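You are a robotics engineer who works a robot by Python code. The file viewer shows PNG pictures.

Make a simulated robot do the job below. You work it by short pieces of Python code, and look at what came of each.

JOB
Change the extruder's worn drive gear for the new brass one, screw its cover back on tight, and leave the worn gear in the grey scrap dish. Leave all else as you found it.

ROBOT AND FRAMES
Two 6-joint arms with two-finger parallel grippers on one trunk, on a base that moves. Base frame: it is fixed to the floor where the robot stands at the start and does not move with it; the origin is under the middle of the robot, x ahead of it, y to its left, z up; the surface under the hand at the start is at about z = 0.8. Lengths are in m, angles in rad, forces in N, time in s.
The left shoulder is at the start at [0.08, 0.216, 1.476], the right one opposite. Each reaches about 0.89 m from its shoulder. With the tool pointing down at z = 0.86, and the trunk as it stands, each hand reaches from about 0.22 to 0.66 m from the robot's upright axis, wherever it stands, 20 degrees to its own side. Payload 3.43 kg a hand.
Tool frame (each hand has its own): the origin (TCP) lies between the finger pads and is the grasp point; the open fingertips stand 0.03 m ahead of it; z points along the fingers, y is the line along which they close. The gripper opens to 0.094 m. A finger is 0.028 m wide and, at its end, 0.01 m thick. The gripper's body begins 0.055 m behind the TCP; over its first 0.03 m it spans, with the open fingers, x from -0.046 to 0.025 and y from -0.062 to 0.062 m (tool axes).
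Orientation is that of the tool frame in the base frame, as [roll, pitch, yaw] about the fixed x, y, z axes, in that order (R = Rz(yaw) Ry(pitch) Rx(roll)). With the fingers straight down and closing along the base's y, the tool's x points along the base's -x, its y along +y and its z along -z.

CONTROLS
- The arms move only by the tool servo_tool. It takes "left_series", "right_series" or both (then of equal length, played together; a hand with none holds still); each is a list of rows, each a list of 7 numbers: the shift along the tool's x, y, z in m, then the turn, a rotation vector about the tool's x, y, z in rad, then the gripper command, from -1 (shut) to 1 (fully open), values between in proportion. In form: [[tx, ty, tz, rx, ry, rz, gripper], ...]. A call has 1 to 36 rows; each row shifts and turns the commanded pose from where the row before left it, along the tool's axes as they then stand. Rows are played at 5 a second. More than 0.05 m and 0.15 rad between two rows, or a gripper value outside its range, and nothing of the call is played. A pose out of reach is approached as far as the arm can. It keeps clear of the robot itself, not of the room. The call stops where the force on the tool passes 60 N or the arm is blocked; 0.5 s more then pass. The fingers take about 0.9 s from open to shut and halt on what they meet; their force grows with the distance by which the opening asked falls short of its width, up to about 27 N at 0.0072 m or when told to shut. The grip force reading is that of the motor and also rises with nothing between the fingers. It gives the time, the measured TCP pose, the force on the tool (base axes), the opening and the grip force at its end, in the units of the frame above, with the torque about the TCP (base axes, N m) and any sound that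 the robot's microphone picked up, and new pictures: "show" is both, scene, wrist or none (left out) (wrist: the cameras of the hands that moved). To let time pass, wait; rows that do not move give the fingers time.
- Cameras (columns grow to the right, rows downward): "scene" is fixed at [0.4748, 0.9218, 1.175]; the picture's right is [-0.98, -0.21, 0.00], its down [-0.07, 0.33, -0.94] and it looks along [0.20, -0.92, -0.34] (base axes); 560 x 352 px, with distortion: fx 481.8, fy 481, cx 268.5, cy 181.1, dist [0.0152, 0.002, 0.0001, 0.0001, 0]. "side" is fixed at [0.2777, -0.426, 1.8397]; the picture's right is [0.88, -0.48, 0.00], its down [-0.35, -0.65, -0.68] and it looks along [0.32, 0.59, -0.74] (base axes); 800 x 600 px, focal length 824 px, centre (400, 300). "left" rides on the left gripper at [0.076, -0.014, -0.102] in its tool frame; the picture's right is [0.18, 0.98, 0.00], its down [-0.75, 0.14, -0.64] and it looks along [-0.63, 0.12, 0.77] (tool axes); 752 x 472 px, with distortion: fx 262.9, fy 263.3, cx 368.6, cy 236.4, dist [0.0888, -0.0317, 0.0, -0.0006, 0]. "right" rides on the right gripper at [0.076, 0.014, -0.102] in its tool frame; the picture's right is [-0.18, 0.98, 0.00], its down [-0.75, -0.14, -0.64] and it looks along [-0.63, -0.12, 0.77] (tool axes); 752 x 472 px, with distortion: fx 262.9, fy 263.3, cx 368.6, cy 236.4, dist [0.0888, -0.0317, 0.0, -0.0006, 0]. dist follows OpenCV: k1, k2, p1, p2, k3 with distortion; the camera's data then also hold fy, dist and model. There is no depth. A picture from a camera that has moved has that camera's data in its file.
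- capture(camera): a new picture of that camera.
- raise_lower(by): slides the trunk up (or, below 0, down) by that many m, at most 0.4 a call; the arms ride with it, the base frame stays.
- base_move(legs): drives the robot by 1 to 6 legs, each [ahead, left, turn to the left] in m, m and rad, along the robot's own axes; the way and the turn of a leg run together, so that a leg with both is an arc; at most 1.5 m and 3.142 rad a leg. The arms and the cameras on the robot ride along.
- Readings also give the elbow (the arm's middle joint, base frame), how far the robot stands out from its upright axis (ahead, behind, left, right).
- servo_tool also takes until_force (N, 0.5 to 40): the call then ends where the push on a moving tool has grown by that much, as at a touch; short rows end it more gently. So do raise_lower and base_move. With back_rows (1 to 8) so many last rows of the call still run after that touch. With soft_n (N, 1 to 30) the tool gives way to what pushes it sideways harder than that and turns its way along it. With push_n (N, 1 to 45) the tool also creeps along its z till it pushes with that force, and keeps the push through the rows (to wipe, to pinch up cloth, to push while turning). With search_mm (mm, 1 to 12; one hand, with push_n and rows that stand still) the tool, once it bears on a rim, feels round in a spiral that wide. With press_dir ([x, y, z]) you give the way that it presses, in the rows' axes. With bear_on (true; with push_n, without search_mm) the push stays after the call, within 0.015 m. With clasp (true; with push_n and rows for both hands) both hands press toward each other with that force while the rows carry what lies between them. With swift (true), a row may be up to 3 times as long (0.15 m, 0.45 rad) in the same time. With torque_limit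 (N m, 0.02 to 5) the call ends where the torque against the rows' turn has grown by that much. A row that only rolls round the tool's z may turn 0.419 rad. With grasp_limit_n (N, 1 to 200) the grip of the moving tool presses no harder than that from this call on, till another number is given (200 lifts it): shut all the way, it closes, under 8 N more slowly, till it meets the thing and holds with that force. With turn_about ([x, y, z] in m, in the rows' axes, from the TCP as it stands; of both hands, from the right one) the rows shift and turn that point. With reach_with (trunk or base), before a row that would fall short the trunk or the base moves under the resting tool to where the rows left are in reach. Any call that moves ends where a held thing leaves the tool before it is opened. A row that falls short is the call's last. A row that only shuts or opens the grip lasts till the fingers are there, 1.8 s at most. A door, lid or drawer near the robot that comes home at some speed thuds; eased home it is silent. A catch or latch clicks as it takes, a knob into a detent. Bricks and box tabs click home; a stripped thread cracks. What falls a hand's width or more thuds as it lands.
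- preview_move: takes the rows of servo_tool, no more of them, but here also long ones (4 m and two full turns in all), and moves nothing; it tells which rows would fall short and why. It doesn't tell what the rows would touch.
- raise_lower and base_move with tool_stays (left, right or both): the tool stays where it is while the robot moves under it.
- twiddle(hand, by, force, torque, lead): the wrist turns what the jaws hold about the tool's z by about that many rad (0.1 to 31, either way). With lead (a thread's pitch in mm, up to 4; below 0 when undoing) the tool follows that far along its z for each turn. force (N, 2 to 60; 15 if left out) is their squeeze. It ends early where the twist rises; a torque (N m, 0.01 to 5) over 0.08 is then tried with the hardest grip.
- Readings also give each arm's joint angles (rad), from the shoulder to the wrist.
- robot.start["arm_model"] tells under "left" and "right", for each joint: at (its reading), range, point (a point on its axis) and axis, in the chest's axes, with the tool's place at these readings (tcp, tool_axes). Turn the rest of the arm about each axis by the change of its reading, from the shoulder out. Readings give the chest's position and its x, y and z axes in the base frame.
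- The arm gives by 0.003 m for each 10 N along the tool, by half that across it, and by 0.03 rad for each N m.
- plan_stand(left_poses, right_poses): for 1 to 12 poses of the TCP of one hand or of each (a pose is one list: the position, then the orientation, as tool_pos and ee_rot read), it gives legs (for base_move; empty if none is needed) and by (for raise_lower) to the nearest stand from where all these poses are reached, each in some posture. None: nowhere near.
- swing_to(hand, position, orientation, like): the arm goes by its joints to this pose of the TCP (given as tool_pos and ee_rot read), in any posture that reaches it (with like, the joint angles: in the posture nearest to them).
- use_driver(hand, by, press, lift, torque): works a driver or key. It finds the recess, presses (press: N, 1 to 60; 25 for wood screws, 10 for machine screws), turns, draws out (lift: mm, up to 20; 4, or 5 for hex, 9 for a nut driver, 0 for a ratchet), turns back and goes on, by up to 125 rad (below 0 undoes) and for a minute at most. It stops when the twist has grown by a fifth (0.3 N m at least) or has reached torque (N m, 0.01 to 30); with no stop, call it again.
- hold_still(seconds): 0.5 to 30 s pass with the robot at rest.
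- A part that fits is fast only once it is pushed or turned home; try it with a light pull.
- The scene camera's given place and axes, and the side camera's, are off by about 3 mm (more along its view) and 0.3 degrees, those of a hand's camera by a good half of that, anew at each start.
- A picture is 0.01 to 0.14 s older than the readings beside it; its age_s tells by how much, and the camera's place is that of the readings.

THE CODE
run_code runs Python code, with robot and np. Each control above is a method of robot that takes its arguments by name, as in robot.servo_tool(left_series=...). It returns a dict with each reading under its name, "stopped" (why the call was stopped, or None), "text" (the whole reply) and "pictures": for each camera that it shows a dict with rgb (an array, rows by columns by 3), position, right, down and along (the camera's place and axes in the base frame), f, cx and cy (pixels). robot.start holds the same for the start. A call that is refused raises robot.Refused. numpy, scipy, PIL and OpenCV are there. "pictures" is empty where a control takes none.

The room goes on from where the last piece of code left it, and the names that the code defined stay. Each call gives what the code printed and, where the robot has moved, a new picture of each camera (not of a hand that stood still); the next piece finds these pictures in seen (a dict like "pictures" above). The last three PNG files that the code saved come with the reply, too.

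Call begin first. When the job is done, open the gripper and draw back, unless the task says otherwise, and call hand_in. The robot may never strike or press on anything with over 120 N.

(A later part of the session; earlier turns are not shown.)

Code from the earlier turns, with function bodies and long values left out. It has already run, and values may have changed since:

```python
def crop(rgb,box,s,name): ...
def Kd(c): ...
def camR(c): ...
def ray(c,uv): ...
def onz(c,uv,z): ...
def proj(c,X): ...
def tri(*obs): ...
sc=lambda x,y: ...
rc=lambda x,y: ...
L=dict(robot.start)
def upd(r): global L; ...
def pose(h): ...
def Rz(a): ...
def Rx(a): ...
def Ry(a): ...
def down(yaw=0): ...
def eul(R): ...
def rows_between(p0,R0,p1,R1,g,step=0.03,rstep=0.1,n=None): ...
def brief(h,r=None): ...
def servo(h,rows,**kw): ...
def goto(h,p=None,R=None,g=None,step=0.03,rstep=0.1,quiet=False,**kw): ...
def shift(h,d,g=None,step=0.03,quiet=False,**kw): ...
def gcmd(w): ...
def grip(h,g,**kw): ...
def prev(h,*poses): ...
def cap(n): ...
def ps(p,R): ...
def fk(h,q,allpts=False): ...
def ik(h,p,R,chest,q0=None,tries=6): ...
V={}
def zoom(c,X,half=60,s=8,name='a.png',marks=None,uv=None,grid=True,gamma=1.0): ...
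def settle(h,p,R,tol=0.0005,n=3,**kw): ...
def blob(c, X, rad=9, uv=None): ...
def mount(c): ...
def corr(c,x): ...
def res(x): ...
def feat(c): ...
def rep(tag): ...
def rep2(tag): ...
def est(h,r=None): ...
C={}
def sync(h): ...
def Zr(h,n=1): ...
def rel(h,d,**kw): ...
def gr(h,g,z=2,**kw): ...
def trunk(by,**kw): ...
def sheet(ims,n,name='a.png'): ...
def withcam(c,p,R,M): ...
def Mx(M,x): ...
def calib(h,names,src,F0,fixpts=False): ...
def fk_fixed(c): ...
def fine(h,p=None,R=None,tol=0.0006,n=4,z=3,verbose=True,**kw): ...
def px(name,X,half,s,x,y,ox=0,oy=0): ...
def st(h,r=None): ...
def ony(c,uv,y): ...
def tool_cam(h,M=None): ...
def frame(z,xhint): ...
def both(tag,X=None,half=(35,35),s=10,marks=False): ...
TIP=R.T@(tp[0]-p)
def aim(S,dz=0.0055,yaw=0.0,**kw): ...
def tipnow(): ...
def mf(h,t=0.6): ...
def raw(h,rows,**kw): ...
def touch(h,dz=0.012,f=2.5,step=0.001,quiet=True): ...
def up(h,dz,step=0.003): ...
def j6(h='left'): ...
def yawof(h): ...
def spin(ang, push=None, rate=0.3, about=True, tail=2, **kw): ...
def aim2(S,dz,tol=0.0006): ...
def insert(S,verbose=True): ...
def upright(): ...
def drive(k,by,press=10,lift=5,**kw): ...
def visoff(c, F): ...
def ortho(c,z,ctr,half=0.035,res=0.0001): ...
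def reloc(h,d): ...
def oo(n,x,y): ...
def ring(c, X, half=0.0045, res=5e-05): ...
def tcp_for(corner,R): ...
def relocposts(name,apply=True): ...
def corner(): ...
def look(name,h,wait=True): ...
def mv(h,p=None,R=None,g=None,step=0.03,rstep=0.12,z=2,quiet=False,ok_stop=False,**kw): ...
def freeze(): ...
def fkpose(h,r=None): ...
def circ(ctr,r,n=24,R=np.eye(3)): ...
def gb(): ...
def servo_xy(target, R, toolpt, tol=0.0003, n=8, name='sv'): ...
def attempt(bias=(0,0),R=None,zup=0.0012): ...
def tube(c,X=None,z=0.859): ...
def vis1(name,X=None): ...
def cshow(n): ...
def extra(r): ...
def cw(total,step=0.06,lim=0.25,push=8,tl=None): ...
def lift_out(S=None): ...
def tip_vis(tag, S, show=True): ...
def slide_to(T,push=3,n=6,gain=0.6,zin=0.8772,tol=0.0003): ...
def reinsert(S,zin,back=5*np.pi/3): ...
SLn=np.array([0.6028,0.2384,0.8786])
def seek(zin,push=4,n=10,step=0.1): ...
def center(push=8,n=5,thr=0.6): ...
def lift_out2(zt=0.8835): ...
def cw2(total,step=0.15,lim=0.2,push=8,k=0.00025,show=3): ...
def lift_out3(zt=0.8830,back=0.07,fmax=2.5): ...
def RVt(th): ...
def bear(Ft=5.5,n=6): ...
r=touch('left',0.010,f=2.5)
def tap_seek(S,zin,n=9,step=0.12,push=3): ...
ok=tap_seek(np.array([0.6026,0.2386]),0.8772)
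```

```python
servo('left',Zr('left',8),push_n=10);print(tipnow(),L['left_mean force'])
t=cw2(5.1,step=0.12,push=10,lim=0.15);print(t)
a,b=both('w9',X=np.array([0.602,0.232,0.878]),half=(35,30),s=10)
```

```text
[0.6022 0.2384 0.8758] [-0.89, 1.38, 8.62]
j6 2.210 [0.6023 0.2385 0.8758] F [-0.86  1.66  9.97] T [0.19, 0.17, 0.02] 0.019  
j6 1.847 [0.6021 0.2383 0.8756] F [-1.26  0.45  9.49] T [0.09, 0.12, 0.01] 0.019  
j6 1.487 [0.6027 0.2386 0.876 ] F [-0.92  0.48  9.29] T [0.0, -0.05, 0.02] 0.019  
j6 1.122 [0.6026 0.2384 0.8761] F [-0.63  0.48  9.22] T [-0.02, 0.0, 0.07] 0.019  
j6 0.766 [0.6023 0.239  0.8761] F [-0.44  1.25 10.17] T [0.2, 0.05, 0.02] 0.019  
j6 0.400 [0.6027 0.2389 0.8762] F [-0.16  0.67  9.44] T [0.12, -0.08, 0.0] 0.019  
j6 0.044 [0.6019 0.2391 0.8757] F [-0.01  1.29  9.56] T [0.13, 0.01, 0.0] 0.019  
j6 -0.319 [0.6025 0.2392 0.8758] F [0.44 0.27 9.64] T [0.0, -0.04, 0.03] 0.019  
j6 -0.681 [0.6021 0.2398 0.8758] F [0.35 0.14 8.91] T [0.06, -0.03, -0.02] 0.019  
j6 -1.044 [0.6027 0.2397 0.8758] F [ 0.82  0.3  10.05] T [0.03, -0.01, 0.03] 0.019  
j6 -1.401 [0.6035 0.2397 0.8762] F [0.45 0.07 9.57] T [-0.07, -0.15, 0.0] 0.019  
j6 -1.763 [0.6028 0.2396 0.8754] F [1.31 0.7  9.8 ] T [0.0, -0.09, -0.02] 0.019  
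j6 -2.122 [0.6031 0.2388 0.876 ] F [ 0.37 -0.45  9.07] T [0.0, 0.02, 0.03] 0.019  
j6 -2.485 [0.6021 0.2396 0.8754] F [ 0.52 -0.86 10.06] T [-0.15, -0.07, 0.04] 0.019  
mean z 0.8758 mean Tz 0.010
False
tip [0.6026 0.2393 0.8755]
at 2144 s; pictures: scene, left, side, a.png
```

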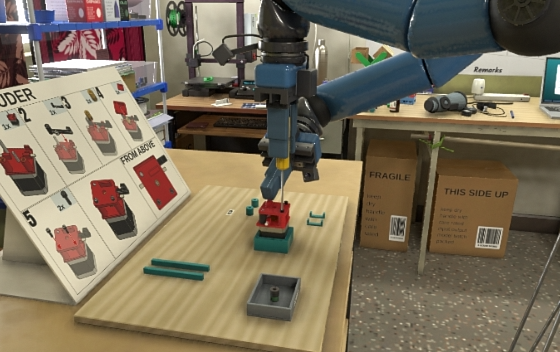

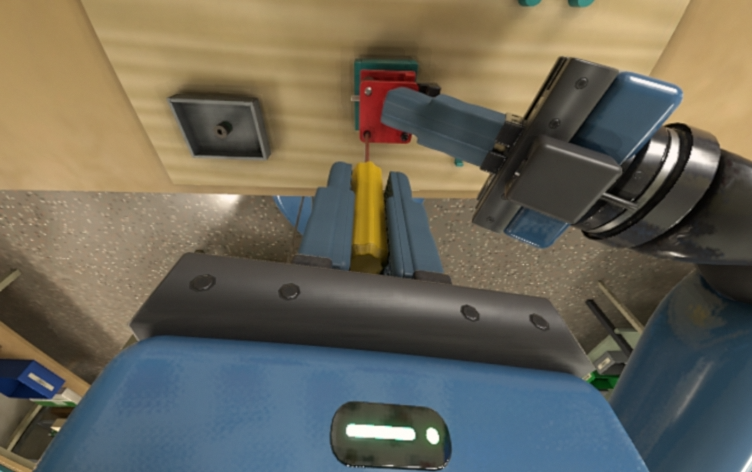

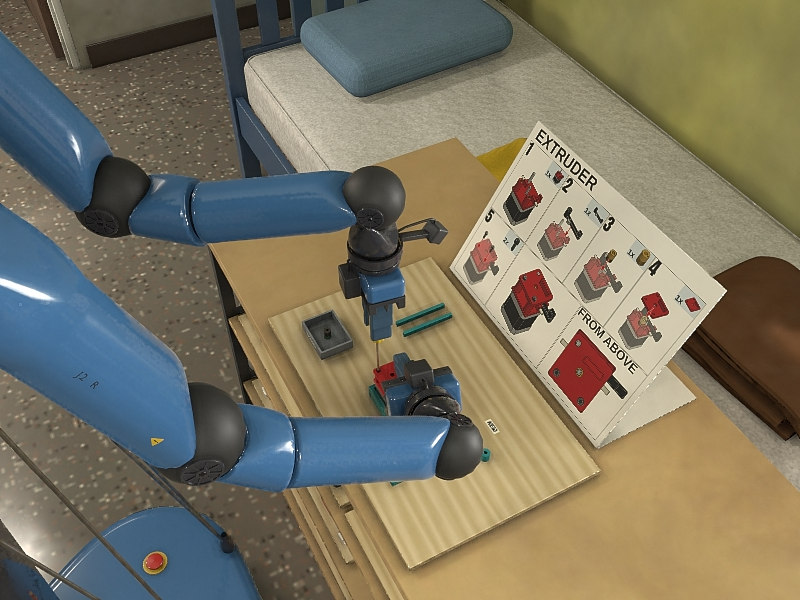

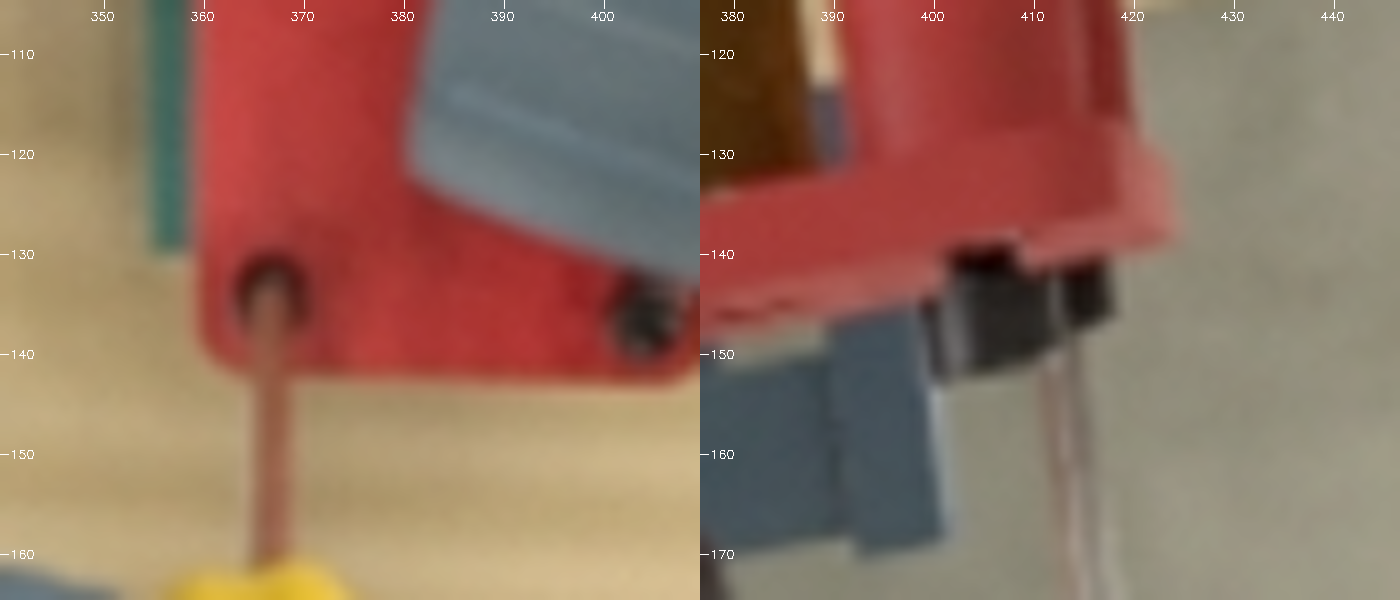

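```python
r=servo('left',[[0,0,0,0,0,-0.07,-1.]]*5+Zr('left',3),push_n=10);print(j6(),tipnow(),L['left_torque'],extra(r))
print('phase from entry (deg mod 60)',np.degrees(2.328-j6())%60)
bear()
ok=lift_out3(back=-0.04,fmax=14);print(j6(),L['right_wrist_force'])
r=touch('left',0.012,f=2.5);print('touch',tipnow(),bool(r['stopped']),L['left_wrist_force'])
servo('left',Zr('left',10),push_n=3);print(tipnow(),L['left_mean force'])
a,b=both('wa',X=np.array([0.602,0.232,0.878]),half=(35,30),s=10)
```

```text
-2.374 [0.6024 0.2397 0.8752] [-0.01, -0.14, 0.0] []
phase from entry (deg mod 60) 29.40475527051308
 bear [ 0.08 -0.05  0.23]
 bear [-0.35 -0.25  0.42]
 bear [-0.09  0.23  2.88]
 bear [-0.09  0.05  7.92]
out True [(0.8766, -1.1), (0.8777, -0.1), (0.8787, -0.4), (0.8795, -0.6), (0.8803, -0.2), (0.8819, -0.3), (0.8819, -0.3), (0.8831, -0.3)] [0.6021 0.2405 0.8831]
-2.412 [-0.9, 0.0, 8.2]
touch [0.603  0.2394 0.8781] True [0.4, -0.2, 0.3]
[0.6024 0.2386 0.8776] [0.48, -1.14, 2.44]
tip [0.6024 0.2386 0.8776]
at 2172 s; pictures: scene, left, side, a.png
```

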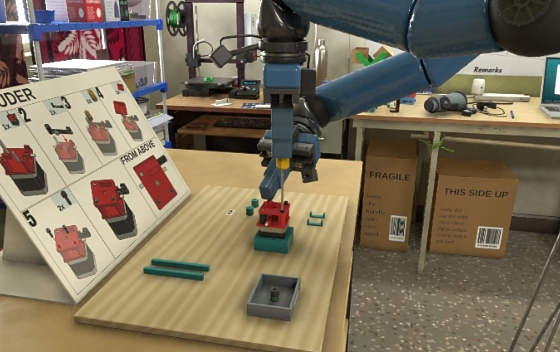

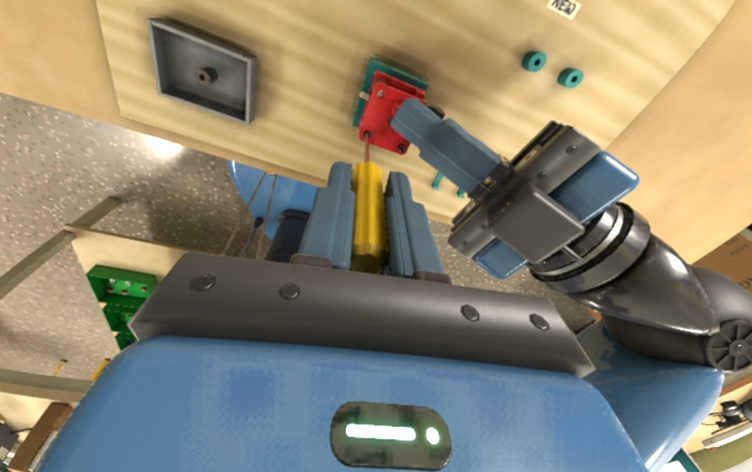

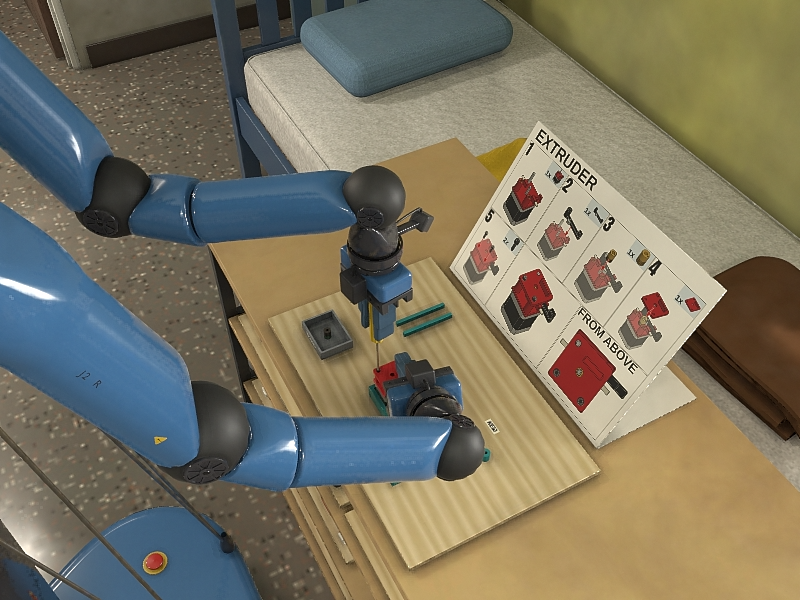

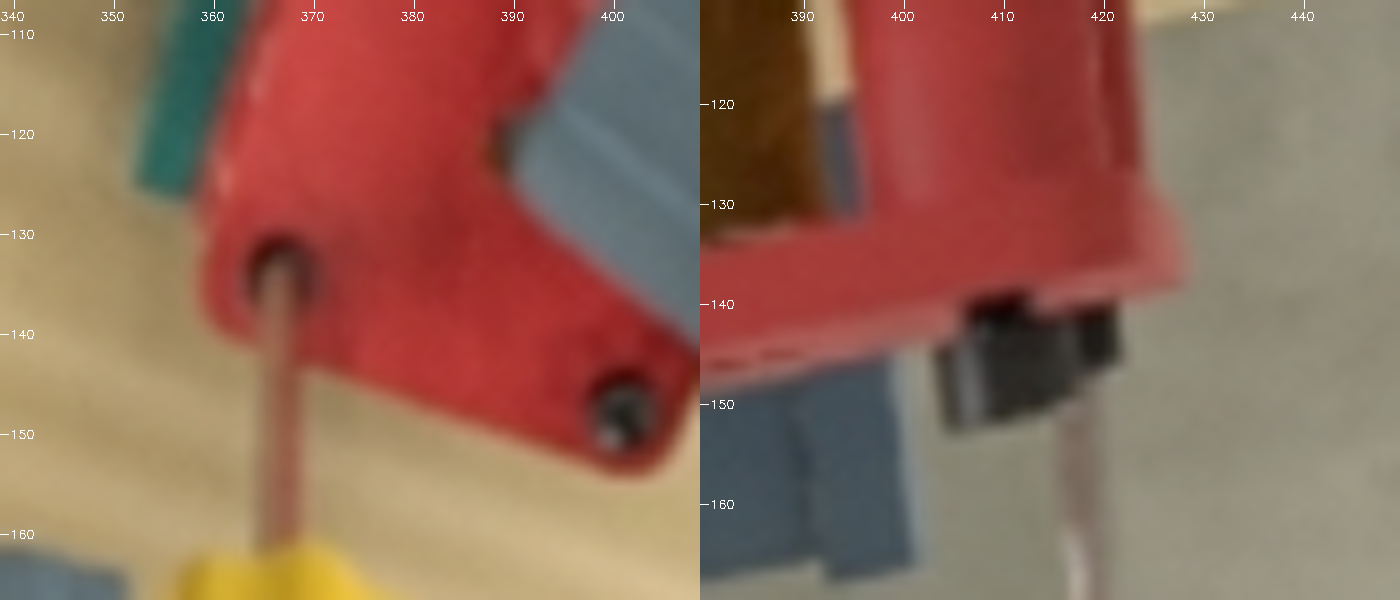

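```python
center(push=5,n=4,thr=0.5)
servo('left',Zr('left',8),push_n=10);print(tipnow(),L['left_mean force'])
```

```text
c [0.6025 0.2393 0.8778] [ 0.1  -0.73  4.19] [-0.01 -0.03  0.02]
  c [0.6035 0.2389 0.8784] [ 0.11 -0.08  4.46] [ 0.01 -0.03  0.06]
[0.6025 0.2391 0.8776] [-0.42, 0.5, 8.98]
at 2178 s; pictures: scene, side
```

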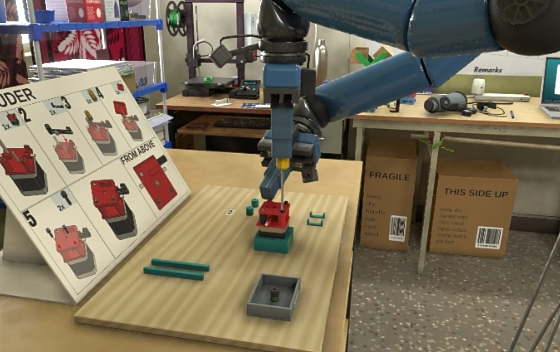

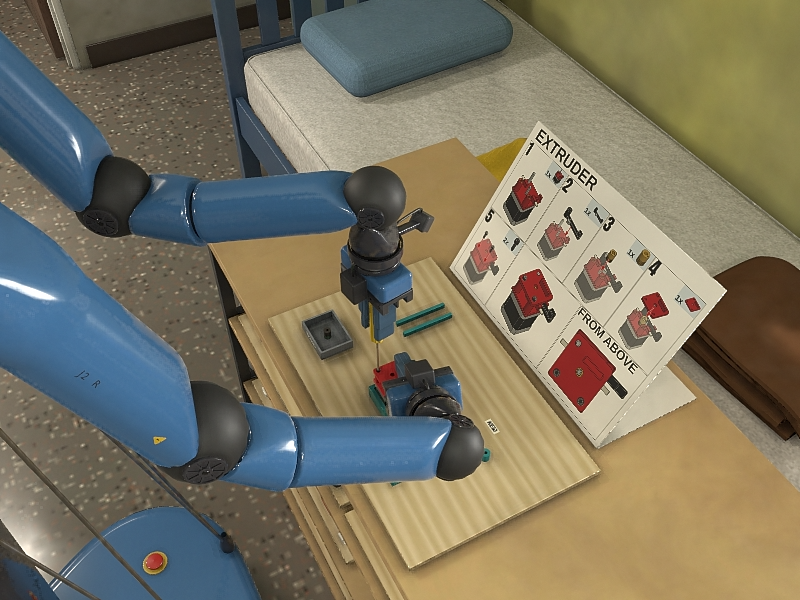

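```python
def bear_on(F=9):
    R=est('right')[1];d=R.T@np.array([0,0,-1.])
    r=servo('right',Zr('right',8),push_n=F,bear_on=True,press_dir=[float(x) for x in d]);print('bear_on',L['right_wrist_force'],est('right')[0],r['stopped'],extra(r))
bear_on()
ok=lift_out3(back=0.0,fmax=14);print(j6(),L['right_wrist_force'])
spin(-2.4);upd(robot.hold_still(seconds=0.6))
aim2(np.array([0.6026,0.2390,0.8795]),0.004,tol=0.0005);print(j6(),tipnow(),L['right_wrist_force'])
r=upd(robot.use_driver(hand='left',by=8,press=12,lift=6,torque=0.25));sync('left');print(r['text'])
a,b=both('wb',X=np.array([0.602,0.232,0.878]),half=(35,30),s=10)
```

```text
bear_on [-0.3, 0.8, 9.9] [0.6273 0.1967 0.9119] None ['right_still pressing with: 9']
out True [(0.8775, -0.5), (0.8788, -0.3), (0.8811, -0.8), (0.882, -0.1), (0.8828, -0.3), (0.8839, -0.4)] [0.6029 0.2393 0.8839]
-2.41 [-0.2, 0.1, 9.9]
-0.016 [0.603  0.2394 0.8835] [0.0, -0.7, 9.9]
t: 2262.6
left_tool_pos: [0.6025, 0.2401, 1.0009]
left_ee_rot: [-3.135, -0.003, 2.136]
left_wrist_force: [1.2, -0.3, 0.1]
left_mean force: [0.39, 0.0, 3.41]
left_torque: [-0.11, -0.12, 0.01]
left_opening: 0.019
left_gripper_force: 26.9
left_joint angles: [-0.586, 0.405, 0.0, 1.354, 0.003, -1.765, -0.419]
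left_elbow: [0.3393, 0.417, 1.1842]
right_tool_pos: [0.6297, 0.197, 0.9104]
right_ee_rot: [-3.134, 1.161, -1.776]
right_wrist_force: [0.8, 0.0, 9.4]
right_mean force: [0.47, 0.06, 9.26]
right_still pressing with: 9
right_torque: [0.2, -0.08, -0.03]
right_opening: 0.0001
right_gripper_force: 20.5
right_joint angles: [0.173, 0.271, 0.0, 0.859, 1.21, -1.37, -1.97]
right_elbow: [0.3225, 0.063, 1.1626]
trunk travel left (down, up): [-0.832, 0.008]
robot x, y, heading: [0.1118, 0.3011, -0.001]
stands out: [0.555, 0.411, 0.357, 0.358]
chest position: [0.1111, 0.2992, 1.501]
chest axes: [[1.0, -0.0003, 0.0006], [0.0003, 1.0, -0.0001], [-0.0006, 0.0001, 1.0]]
turned: 0.0
stopped: the bit has found no recess
tip [0.6028 0.2394 0.8764]
at 2264 s; pictures: scene, left, side, a.png
```

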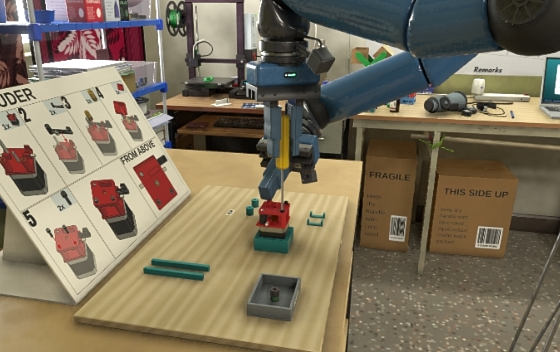

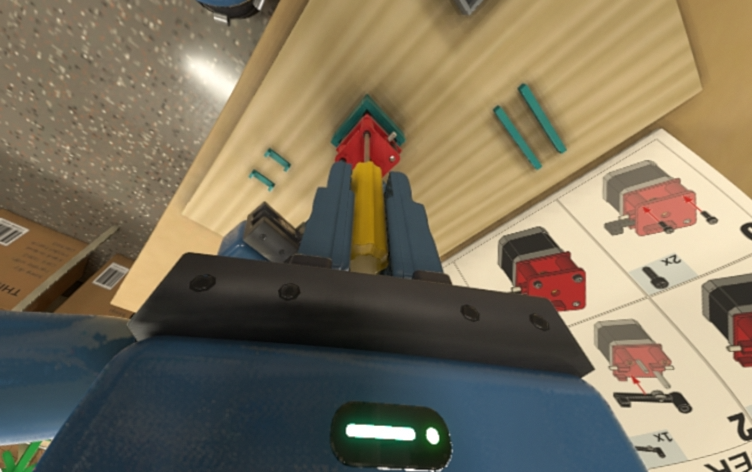

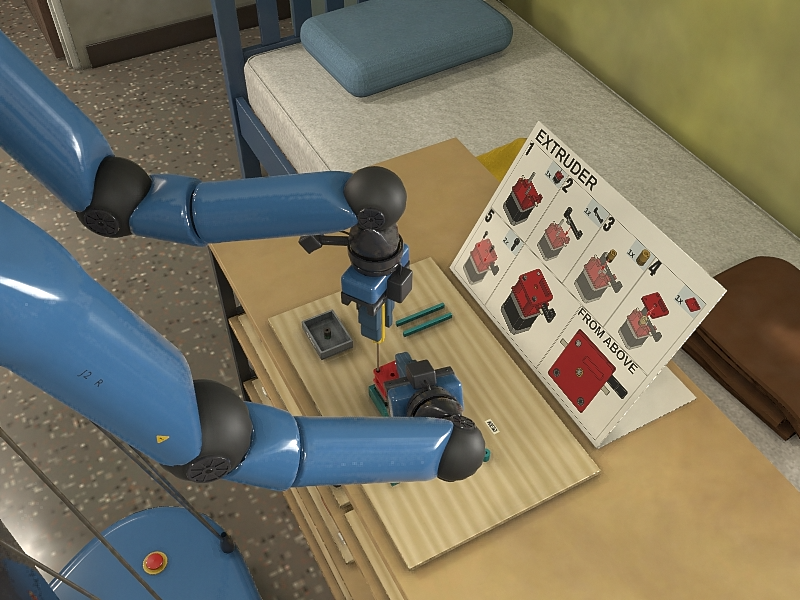

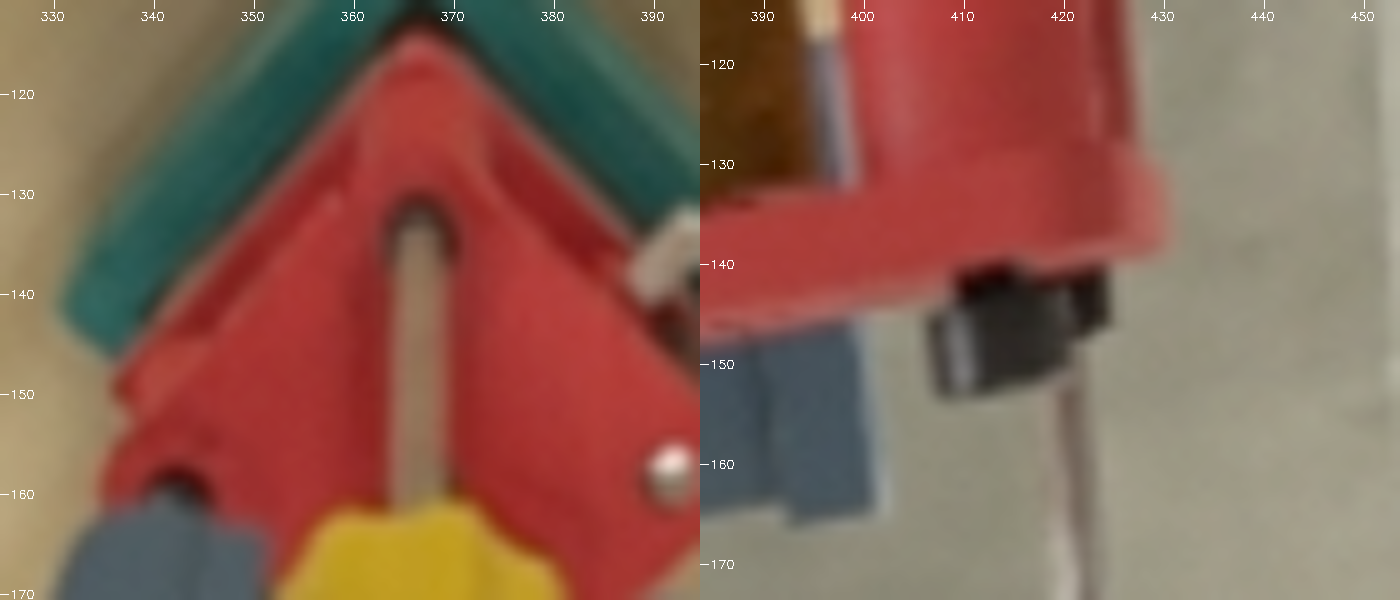

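```python
servo('left',Zr('left',8),push_n=10);print(tipnow(),L['left_mean force'],L['right_wrist_force'],est('right')[0])
def tq(n=6):
    T=[L['left_torque'][2]]
    for i in range(n-1):
        r=upd(robot.hold_still(seconds=0.5));T.append(L['left_torque'][2])
    return np.mean(T)
PROF=[]
for i in range(24):
    r=servo('left',[[0,0,0,0,0,0.045,-1.]]*2+Zr('left',1),push_n=10);e=extra(r);z=tipnow()[2]
    T=tq(7);PROF.append((j6(),z,T));print('j6 %.3f ph %.2f z %.4f T %.3f'%(j6(),j6()%(np.pi/3),z,T),L['left_wrist_force'],[x for x in e if 'still' not in x] or '')
    if abs(T)>0.15: break
print(L['right_wrist_force'],est('right')[0])
```

```text
[0.601  0.2396 0.8755] [-0.24, 0.83, 8.94] [1.1, 0.1, 9.2] [0.6272 0.1967 0.9092]
j6 -0.504 ph 0.54 z 0.8760 T 0.004 [-0.8, 0.3, 9.5] 
j6 -0.599 ph 0.45 z 0.8759 T 0.004 [0.2, 1.3, 9.7] 
j6 -0.688 ph 0.36 z 0.8755 T 0.011 [0.0, -0.2, 9.3] 
j6 -0.775 ph 0.27 z 0.8753 T 0.003 [-0.7, 1.1, 10.2] 
j6 -0.873 ph 0.17 z 0.8755 T 0.016 [-0.1, -0.1, 8.9] 
j6 -0.955 ph 0.09 z 0.8756 T -0.001 [0.6, -0.5, 9.4] 
j6 -1.047 ph 0.00 z 0.8756 T 0.014 [-0.1, 0.8, 9.8] 
j6 -1.138 ph 0.96 z 0.8759 T -0.001 [0.7, -0.2, 9.0] 
j6 -1.227 ph 0.87 z 0.8753 T 0.027 [0.0, -0.8, 9.9] 
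j6 -1.316 ph 0.78 z 0.8759 T 0.006 [-0.2, 0.9, 9.1] 
j6 -1.410 ph 0.68 z 0.8752 T 0.014 [0.7, -0.2, 10.0] 
j6 -1.494 ph 0.60 z 0.8752 T -0.009 [-0.2, 0.8, 10.4] 
j6 -1.590 ph 0.50 z 0.8752 T -0.001 [1.6, -0.5, 10.0] 
j6 -1.677 ph 0.42 z 0.8752 T 0.013 [0.5, -0.4, 10.4] 
j6 -1.765 ph 0.33 z 0.8755 T 0.006 [1.1, 0.3, 9.4] 
j6 -1.861 ph 0.23 z 0.8752 T 0.019 [0.6, -1.5, 9.7] 
j6 -1.950 ph 0.14 z 0.8755 T 0.004 [-0.6, -0.3, 8.9] 
j6 -2.032 ph 0.06 z 0.8754 T 0.024 [0.5, -0.1, 10.2] 
j6 -2.129 ph 1.01 z 0.8759 T -0.006 [0.7, -0.5, 8.6] 
j6 -2.218 ph 0.92 z 0.8759 T 0.007 [0.5, -0.5, 9.4] 
j6 -2.309 ph 0.83 z 0.8755 T 0.007 [0.9, -1.2, 9.4] 
j6 -2.402 ph 0.74 z 0.8748 T 0.016 [0.7, -0.2, 8.9] 
j6 -2.491 ph 0.65 z 0.8756 T 0.020 [-0.1, -1.2, 10.1] 
j6 -2.580 ph 0.56 z 0.8757 T 0.013 [1.7, -1.2, 9.7] 
[0.5, -0.4, 9.0] [0.6274 0.1966 0.9099]
at 2361 s; pictures: scene, left, side
```

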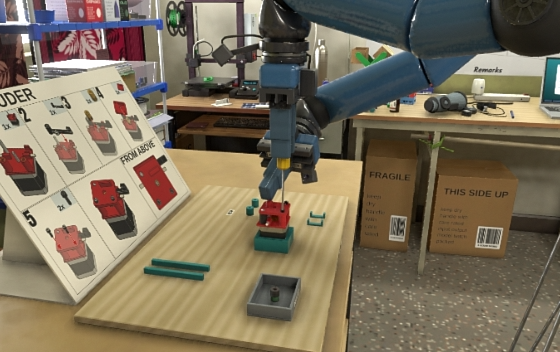

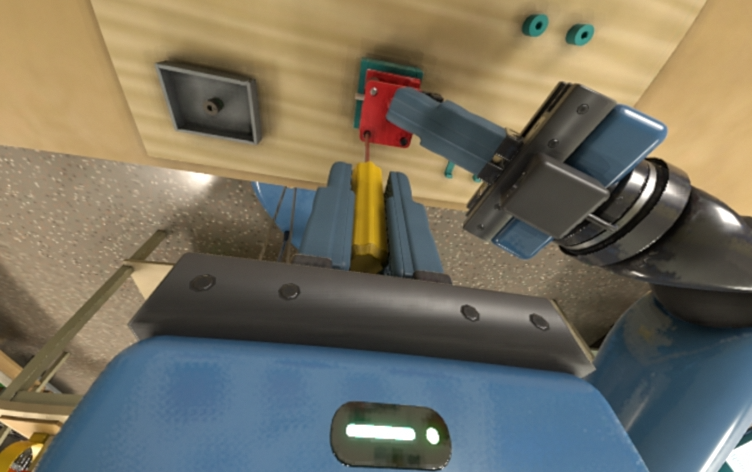

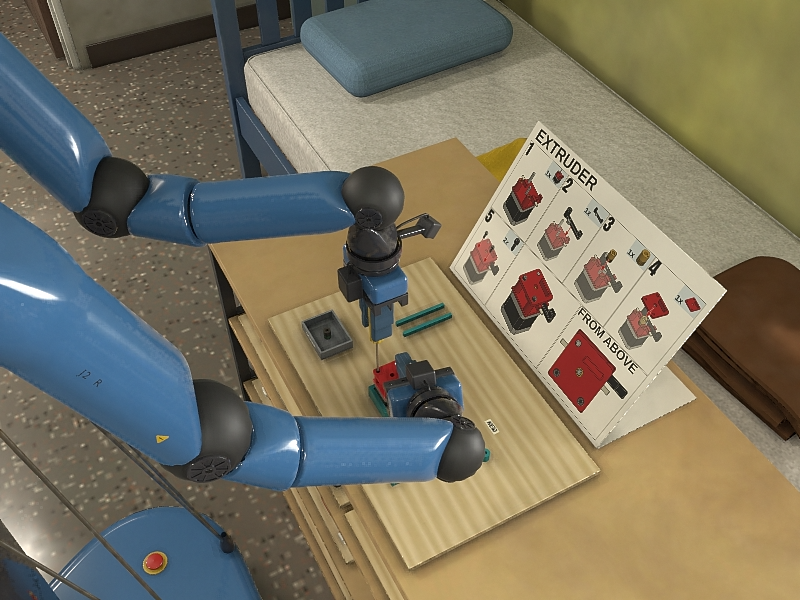

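```python
print(np.mean([p[1] for p in PROF]),np.polyfit([-p[0] for p in PROF],[p[1]*1000 for p in PROF],1))
look('wcr','right')
sheet([zoom(V[k],np.array([0.6026,0.239,0.877]),(18,13),14,None,gamma=0.7) for k in ['w6r','w8r','w9r','war','wbr','wcr']],3)
for k in ['w6r','w8r','w9r','war','wbr','wcr']: print(k,np.array(V[k]['position']))
```

```text
0.8755105142516694 [ -0.098  875.6618]
w6r [0.5827 0.0792 0.8855]
w8r [0.5831 0.0794 0.8842]
w9r [0.5828 0.0789 0.8842]
war [0.5847 0.0789 0.8844]
wbr [0.5866 0.0794 0.8811]
wcr [0.5853 0.079  0.8807]
at 2362 s; pictures: scene, side, a.png
```

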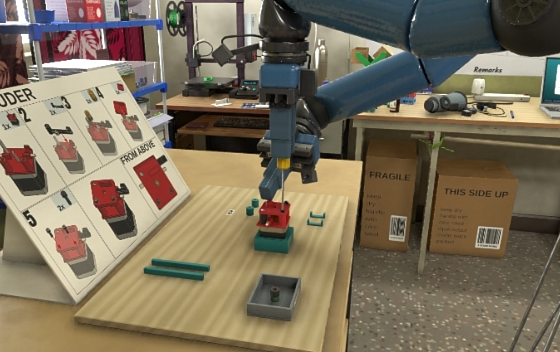

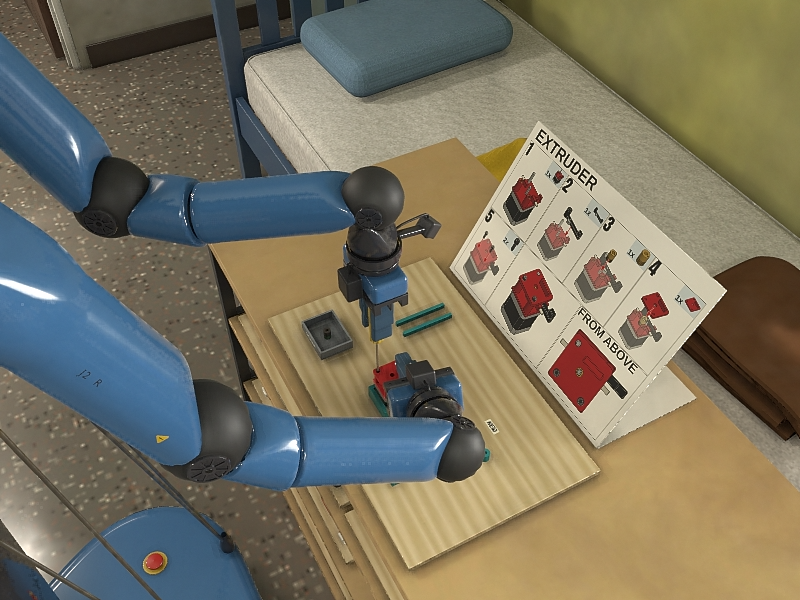

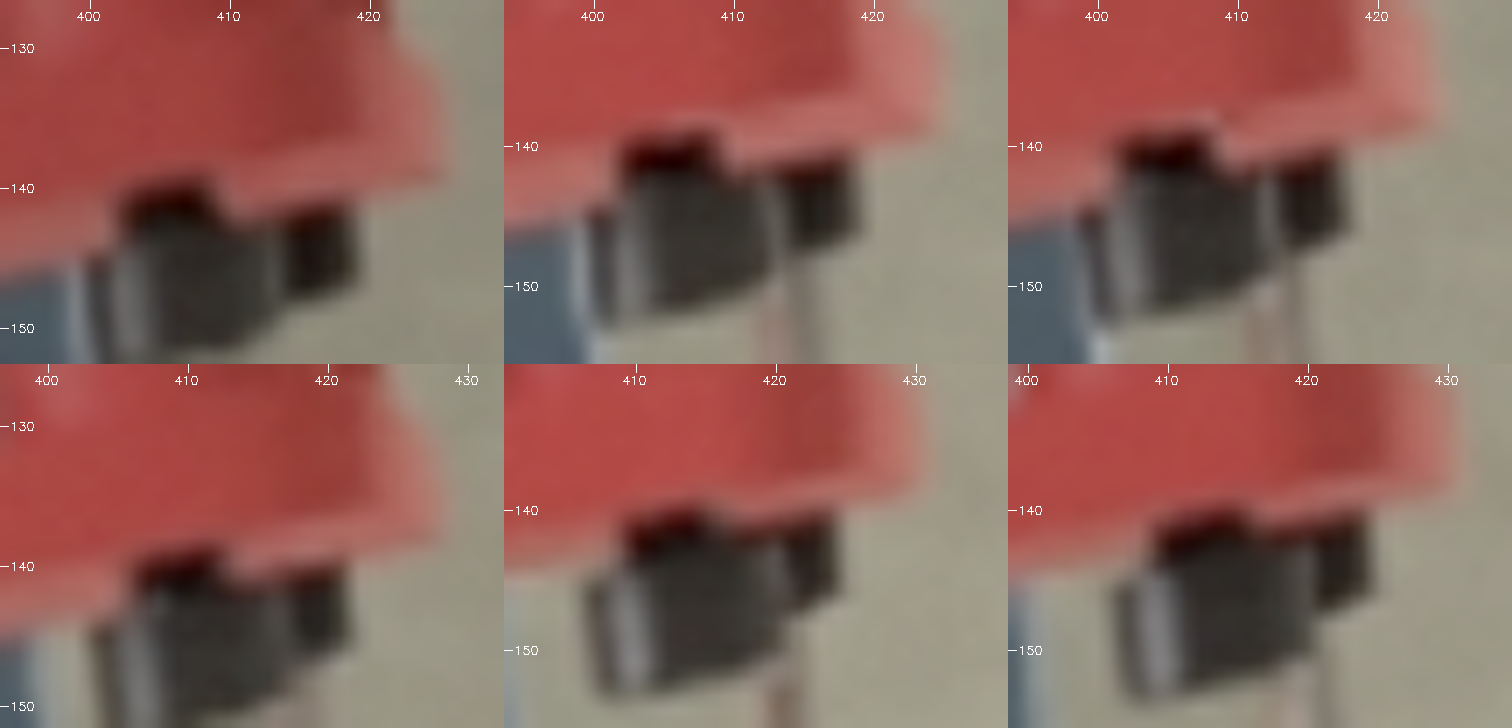

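```python
# turn back in the socket to gain stroke, keeping a light push
r=servo('left',[[0,0,0,0,0,-0.06,-1.]]*3+Zr('left',8),push_n=1.5);print(j6(),tipnow(),extra(r))
center(push=1.5,n=3,thr=0.5)
log=[]
for i in range(6):
    servo('left',[[0,0,-0.001,0,0,0,-1.]]+Zr('left',2));F=mf('left',0.5);z=tipnow()[2];log.append((round(float(z),4),round(float(F[2]),1)))
    if z>0.8779: break
print(log)
def probe(d=0.0012):
    servo('left',[[0,0,d,0,0,0,-1.]]+Zr('left',2));F1=mf('left',0.6);z1=tipnow()[2]
    servo('left',[[0,0,-d,0,0,0,-1.]]+Zr('left',2));F2=mf('left',0.6);z2=tipnow()[2]
    print('j6 %.3f ph %.2f down z %.4f F %.1f | up z %.4f F %.1f | diff %.1f side'%(j6(),j6()%(np.pi/3),z1,F1[2],z2,F2[2],F1[2]-F2[2]),F2[:2])
    return F2
for i in range(12):
    F=probe()
    d=est('left')[1].T@np.array([F[0],F[1],0])*0.0003 if np.hypot(*F[:2])>0.6 else np.zeros(3)
    servo('left',[[*map(float,d),0,0,-0.13,-1.]]+Zr('left',2))
print(L['right_wrist_force'],est('right')[0])
```

```text
-2.405 [0.6012 0.2393 0.8753] ['right_still pressing with: 9']
  c [0.6018 0.2393 0.8754] [ 1.83 -1.85  1.2 ] [-0.26 -0.24  0.04]
  c [0.602  0.2388 0.8759] [ 0.51 -0.12  1.49] [-0.05 -0.03 -0.02]
  c [0.6018 0.2392 0.8757] [ 0.04 -0.35  1.31] [-0.07  0.01 -0.02]
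[(0.8781, -0.1)]
j6 -2.403 ph 0.74 down z 0.8782 F 2.1 | up z 0.8781 F -0.1 | diff 2.1 side [0.33 0.88]
j6 -2.272 ph 0.87 down z 0.8780 F 1.9 | up z 0.8779 F -0.1 | diff 2.0 side [ 0.04 -0.72]
j6 -2.140 ph 1.00 down z 0.8777 F 1.4 | up z 0.8772 F -0.5 | diff 1.8 side [-0.09 -0.58]
j6 -2.009 ph 0.09 down z 0.8778 F -0.3 | up z 0.8788 F -0.7 | diff 0.4 side [ 0.   -0.81]
j6 -1.881 ph 0.21 down z 0.8779 F 1.6 | up z 0.8770 F -0.7 | diff 2.2 side [-1.19  0.9 ]
j6 -1.754 ph 0.34 down z 0.8778 F 1.7 | up z 0.8779 F -0.8 | diff 2.5 side [-1.8  -0.48]
j6 -1.618 ph 0.48 down z 0.8780 F 1.8 | up z 0.8777 F -0.1 | diff 1.9 side [0.88 0.65]
j6 -1.492 ph 0.60 down z 0.8779 F 1.9 | up z 0.8775 F -0.4 | diff 2.3 side [ 0.62 -0.43]
j6 -1.360 ph 0.73 down z 0.8773 F 4.2 | up z 0.8779 F 2.3 | diff 1.9 side [1.23 0.14]
j6 -1.229 ph 0.87 down z 0.8777 F 5.1 | up z 0.8774 F 2.5 | diff 2.6 side [1.26 0.28]
j6 -1.100 ph 0.99 down z 0.8781 F 4.8 | up z 0.8778 F -0.3 | diff 5.1 side [ 0.79 -0.47]
j6 -0.974 ph 0.07 down z 0.8777 F 2.0 | up z 0.8781 F -1.2 | diff 3.2 side [-1.74  1.57]
[0.2, 1.2, 9.3] [0.6295 0.1963 0.9124]
at 2412 s; pictures: scene, left, side
```

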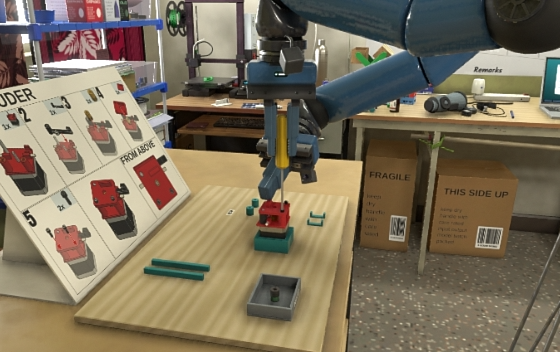

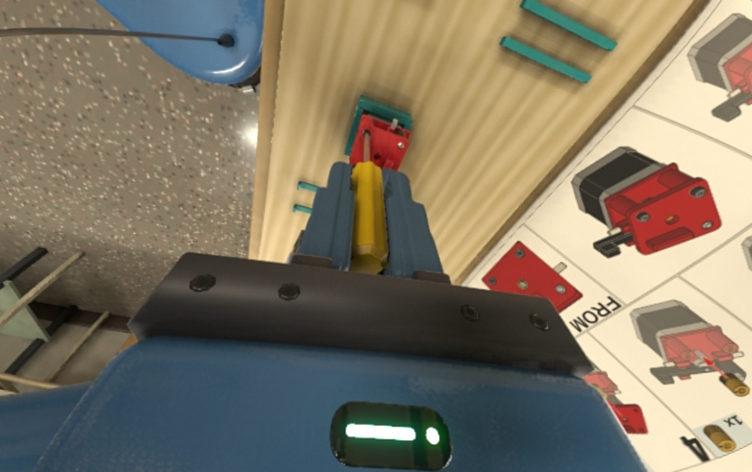

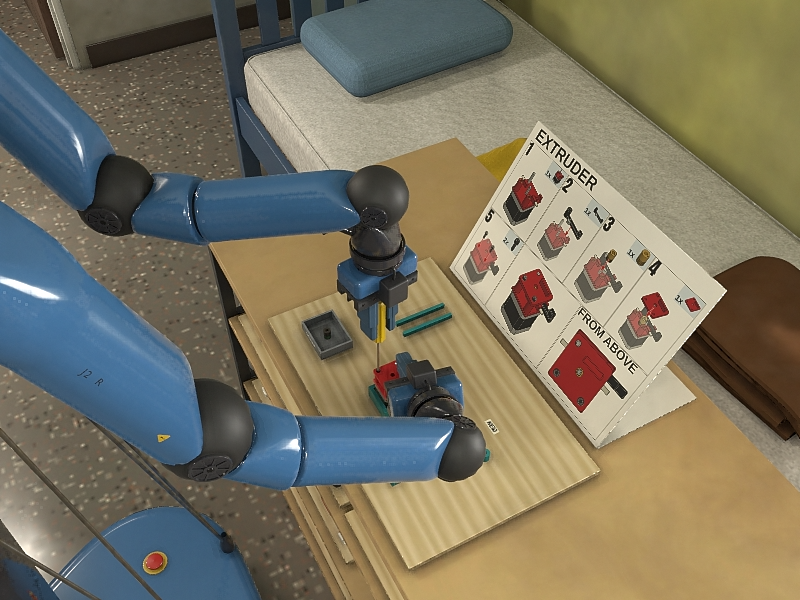

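```python
ok=lift_out3(zt=0.886,back=-0.03,fmax=14);print(j6())
spin(-(2.6-j6()));upd(robot.hold_still(seconds=0.6))
R=down(yawof('left'))
SRn=np.array([0.6026,0.2078,0.881])
r=mv('left',SRn+[0,0,0.006]-R@TIP,R,step=0.004,until_force=3)
aim2(SRn,0.004,tol=0.0005);print(j6(),tipnow(),L['right_wrist_force'])
a,b=both('r0',X=SRn,half=(35,30),s=10)
```

```text
out True [(0.8792, -0.5), (0.8792, -0.5), (0.8803, -0.7), (0.8817, -0.7), (0.8826, -0.4), (0.8826, -0.4), (0.8845, -0.3), (0.8845, -0.4), (0.8845, -0.2), (0.8874, -0.4)] [0.6027 0.2395 0.8874]
-0.876
left t 2437.4 p [0.604  0.206  1.0112] cmd-p [-1.2  1.3 -0.6] rot [-3.14  -0.002 -1.125] F [-0.1, -0.7, 0.0] T [0.0, 0.01, 0.01] open 0.019 gf 26.4 stop None
   > left_mean force: [0.15, -0.31, -0.12]
   > right_still pressing with: 9
2.656 [0.6044 0.2074 0.8851] [0.0, 1.0, 9.9]
tip [0.6044 0.2074 0.8851]
at 2442 s; pictures: scene, left, side, a.png
```

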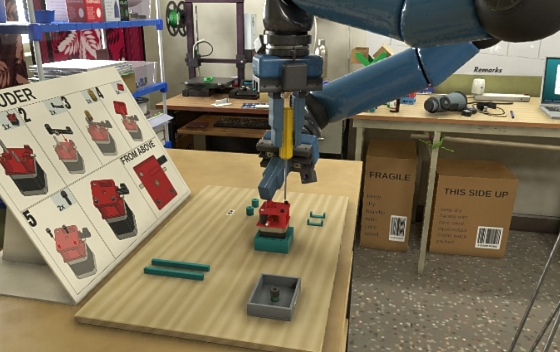

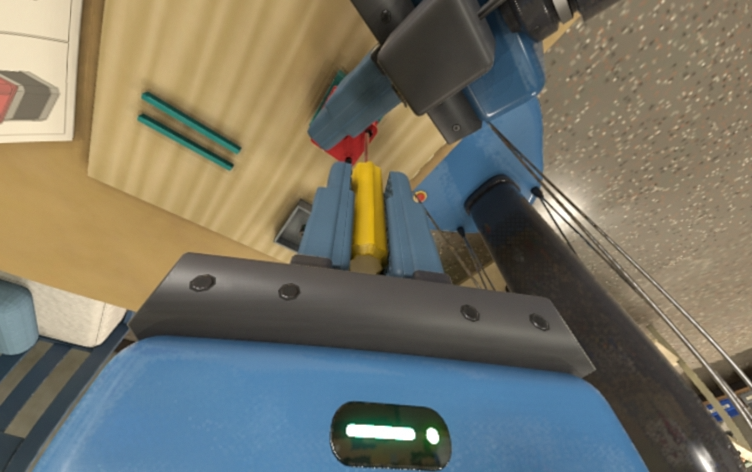

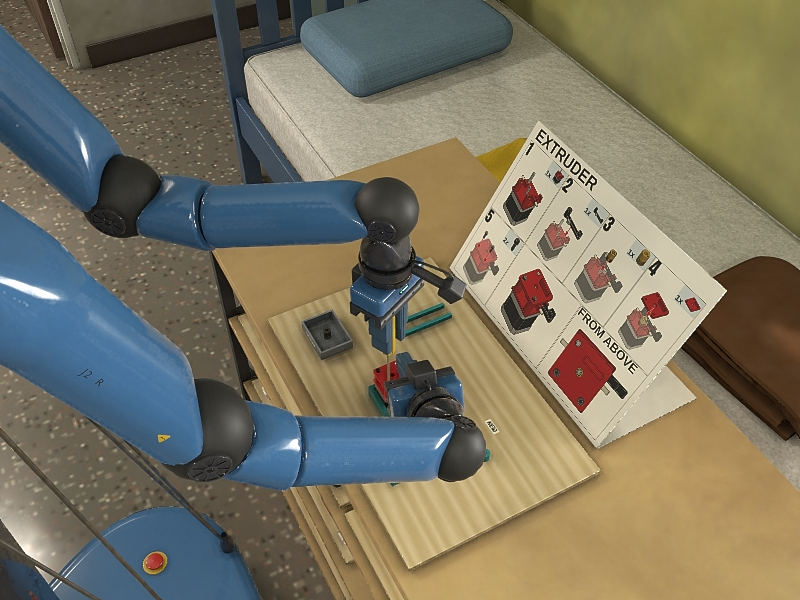

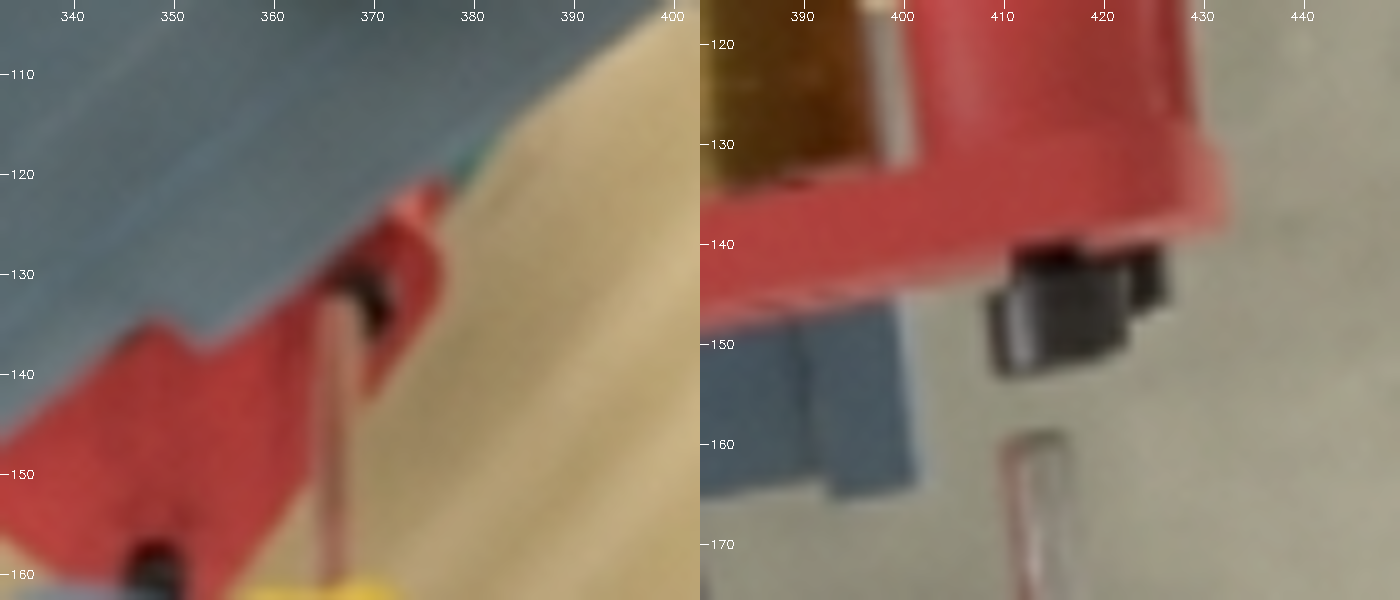

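```python
SRn=np.array([0.6028,0.2072,0.881])
aim2(SRn,0.003,tol=0.0004);print(tipnow())
r=touch('left',0.010,f=2.5);print('touch',tipnow(),bool(r['stopped']),L['left_wrist_force'])
servo('left',Zr('left',6),push_n=3);print(tipnow(),L['left_mean force'])
a,b=both('r1',X=SRn,half=(35,30),s=10)
```

```text
[0.6027 0.2067 0.8841]
touch [0.6019 0.207  0.8812] True [-0.5, 0.4, -0.4]
[0.6025 0.2074 0.8812] [-0.85, -0.04, 2.26]
tip [0.6026 0.2074 0.8812]
at 2450 s; pictures: scene, left, side, a.png
```

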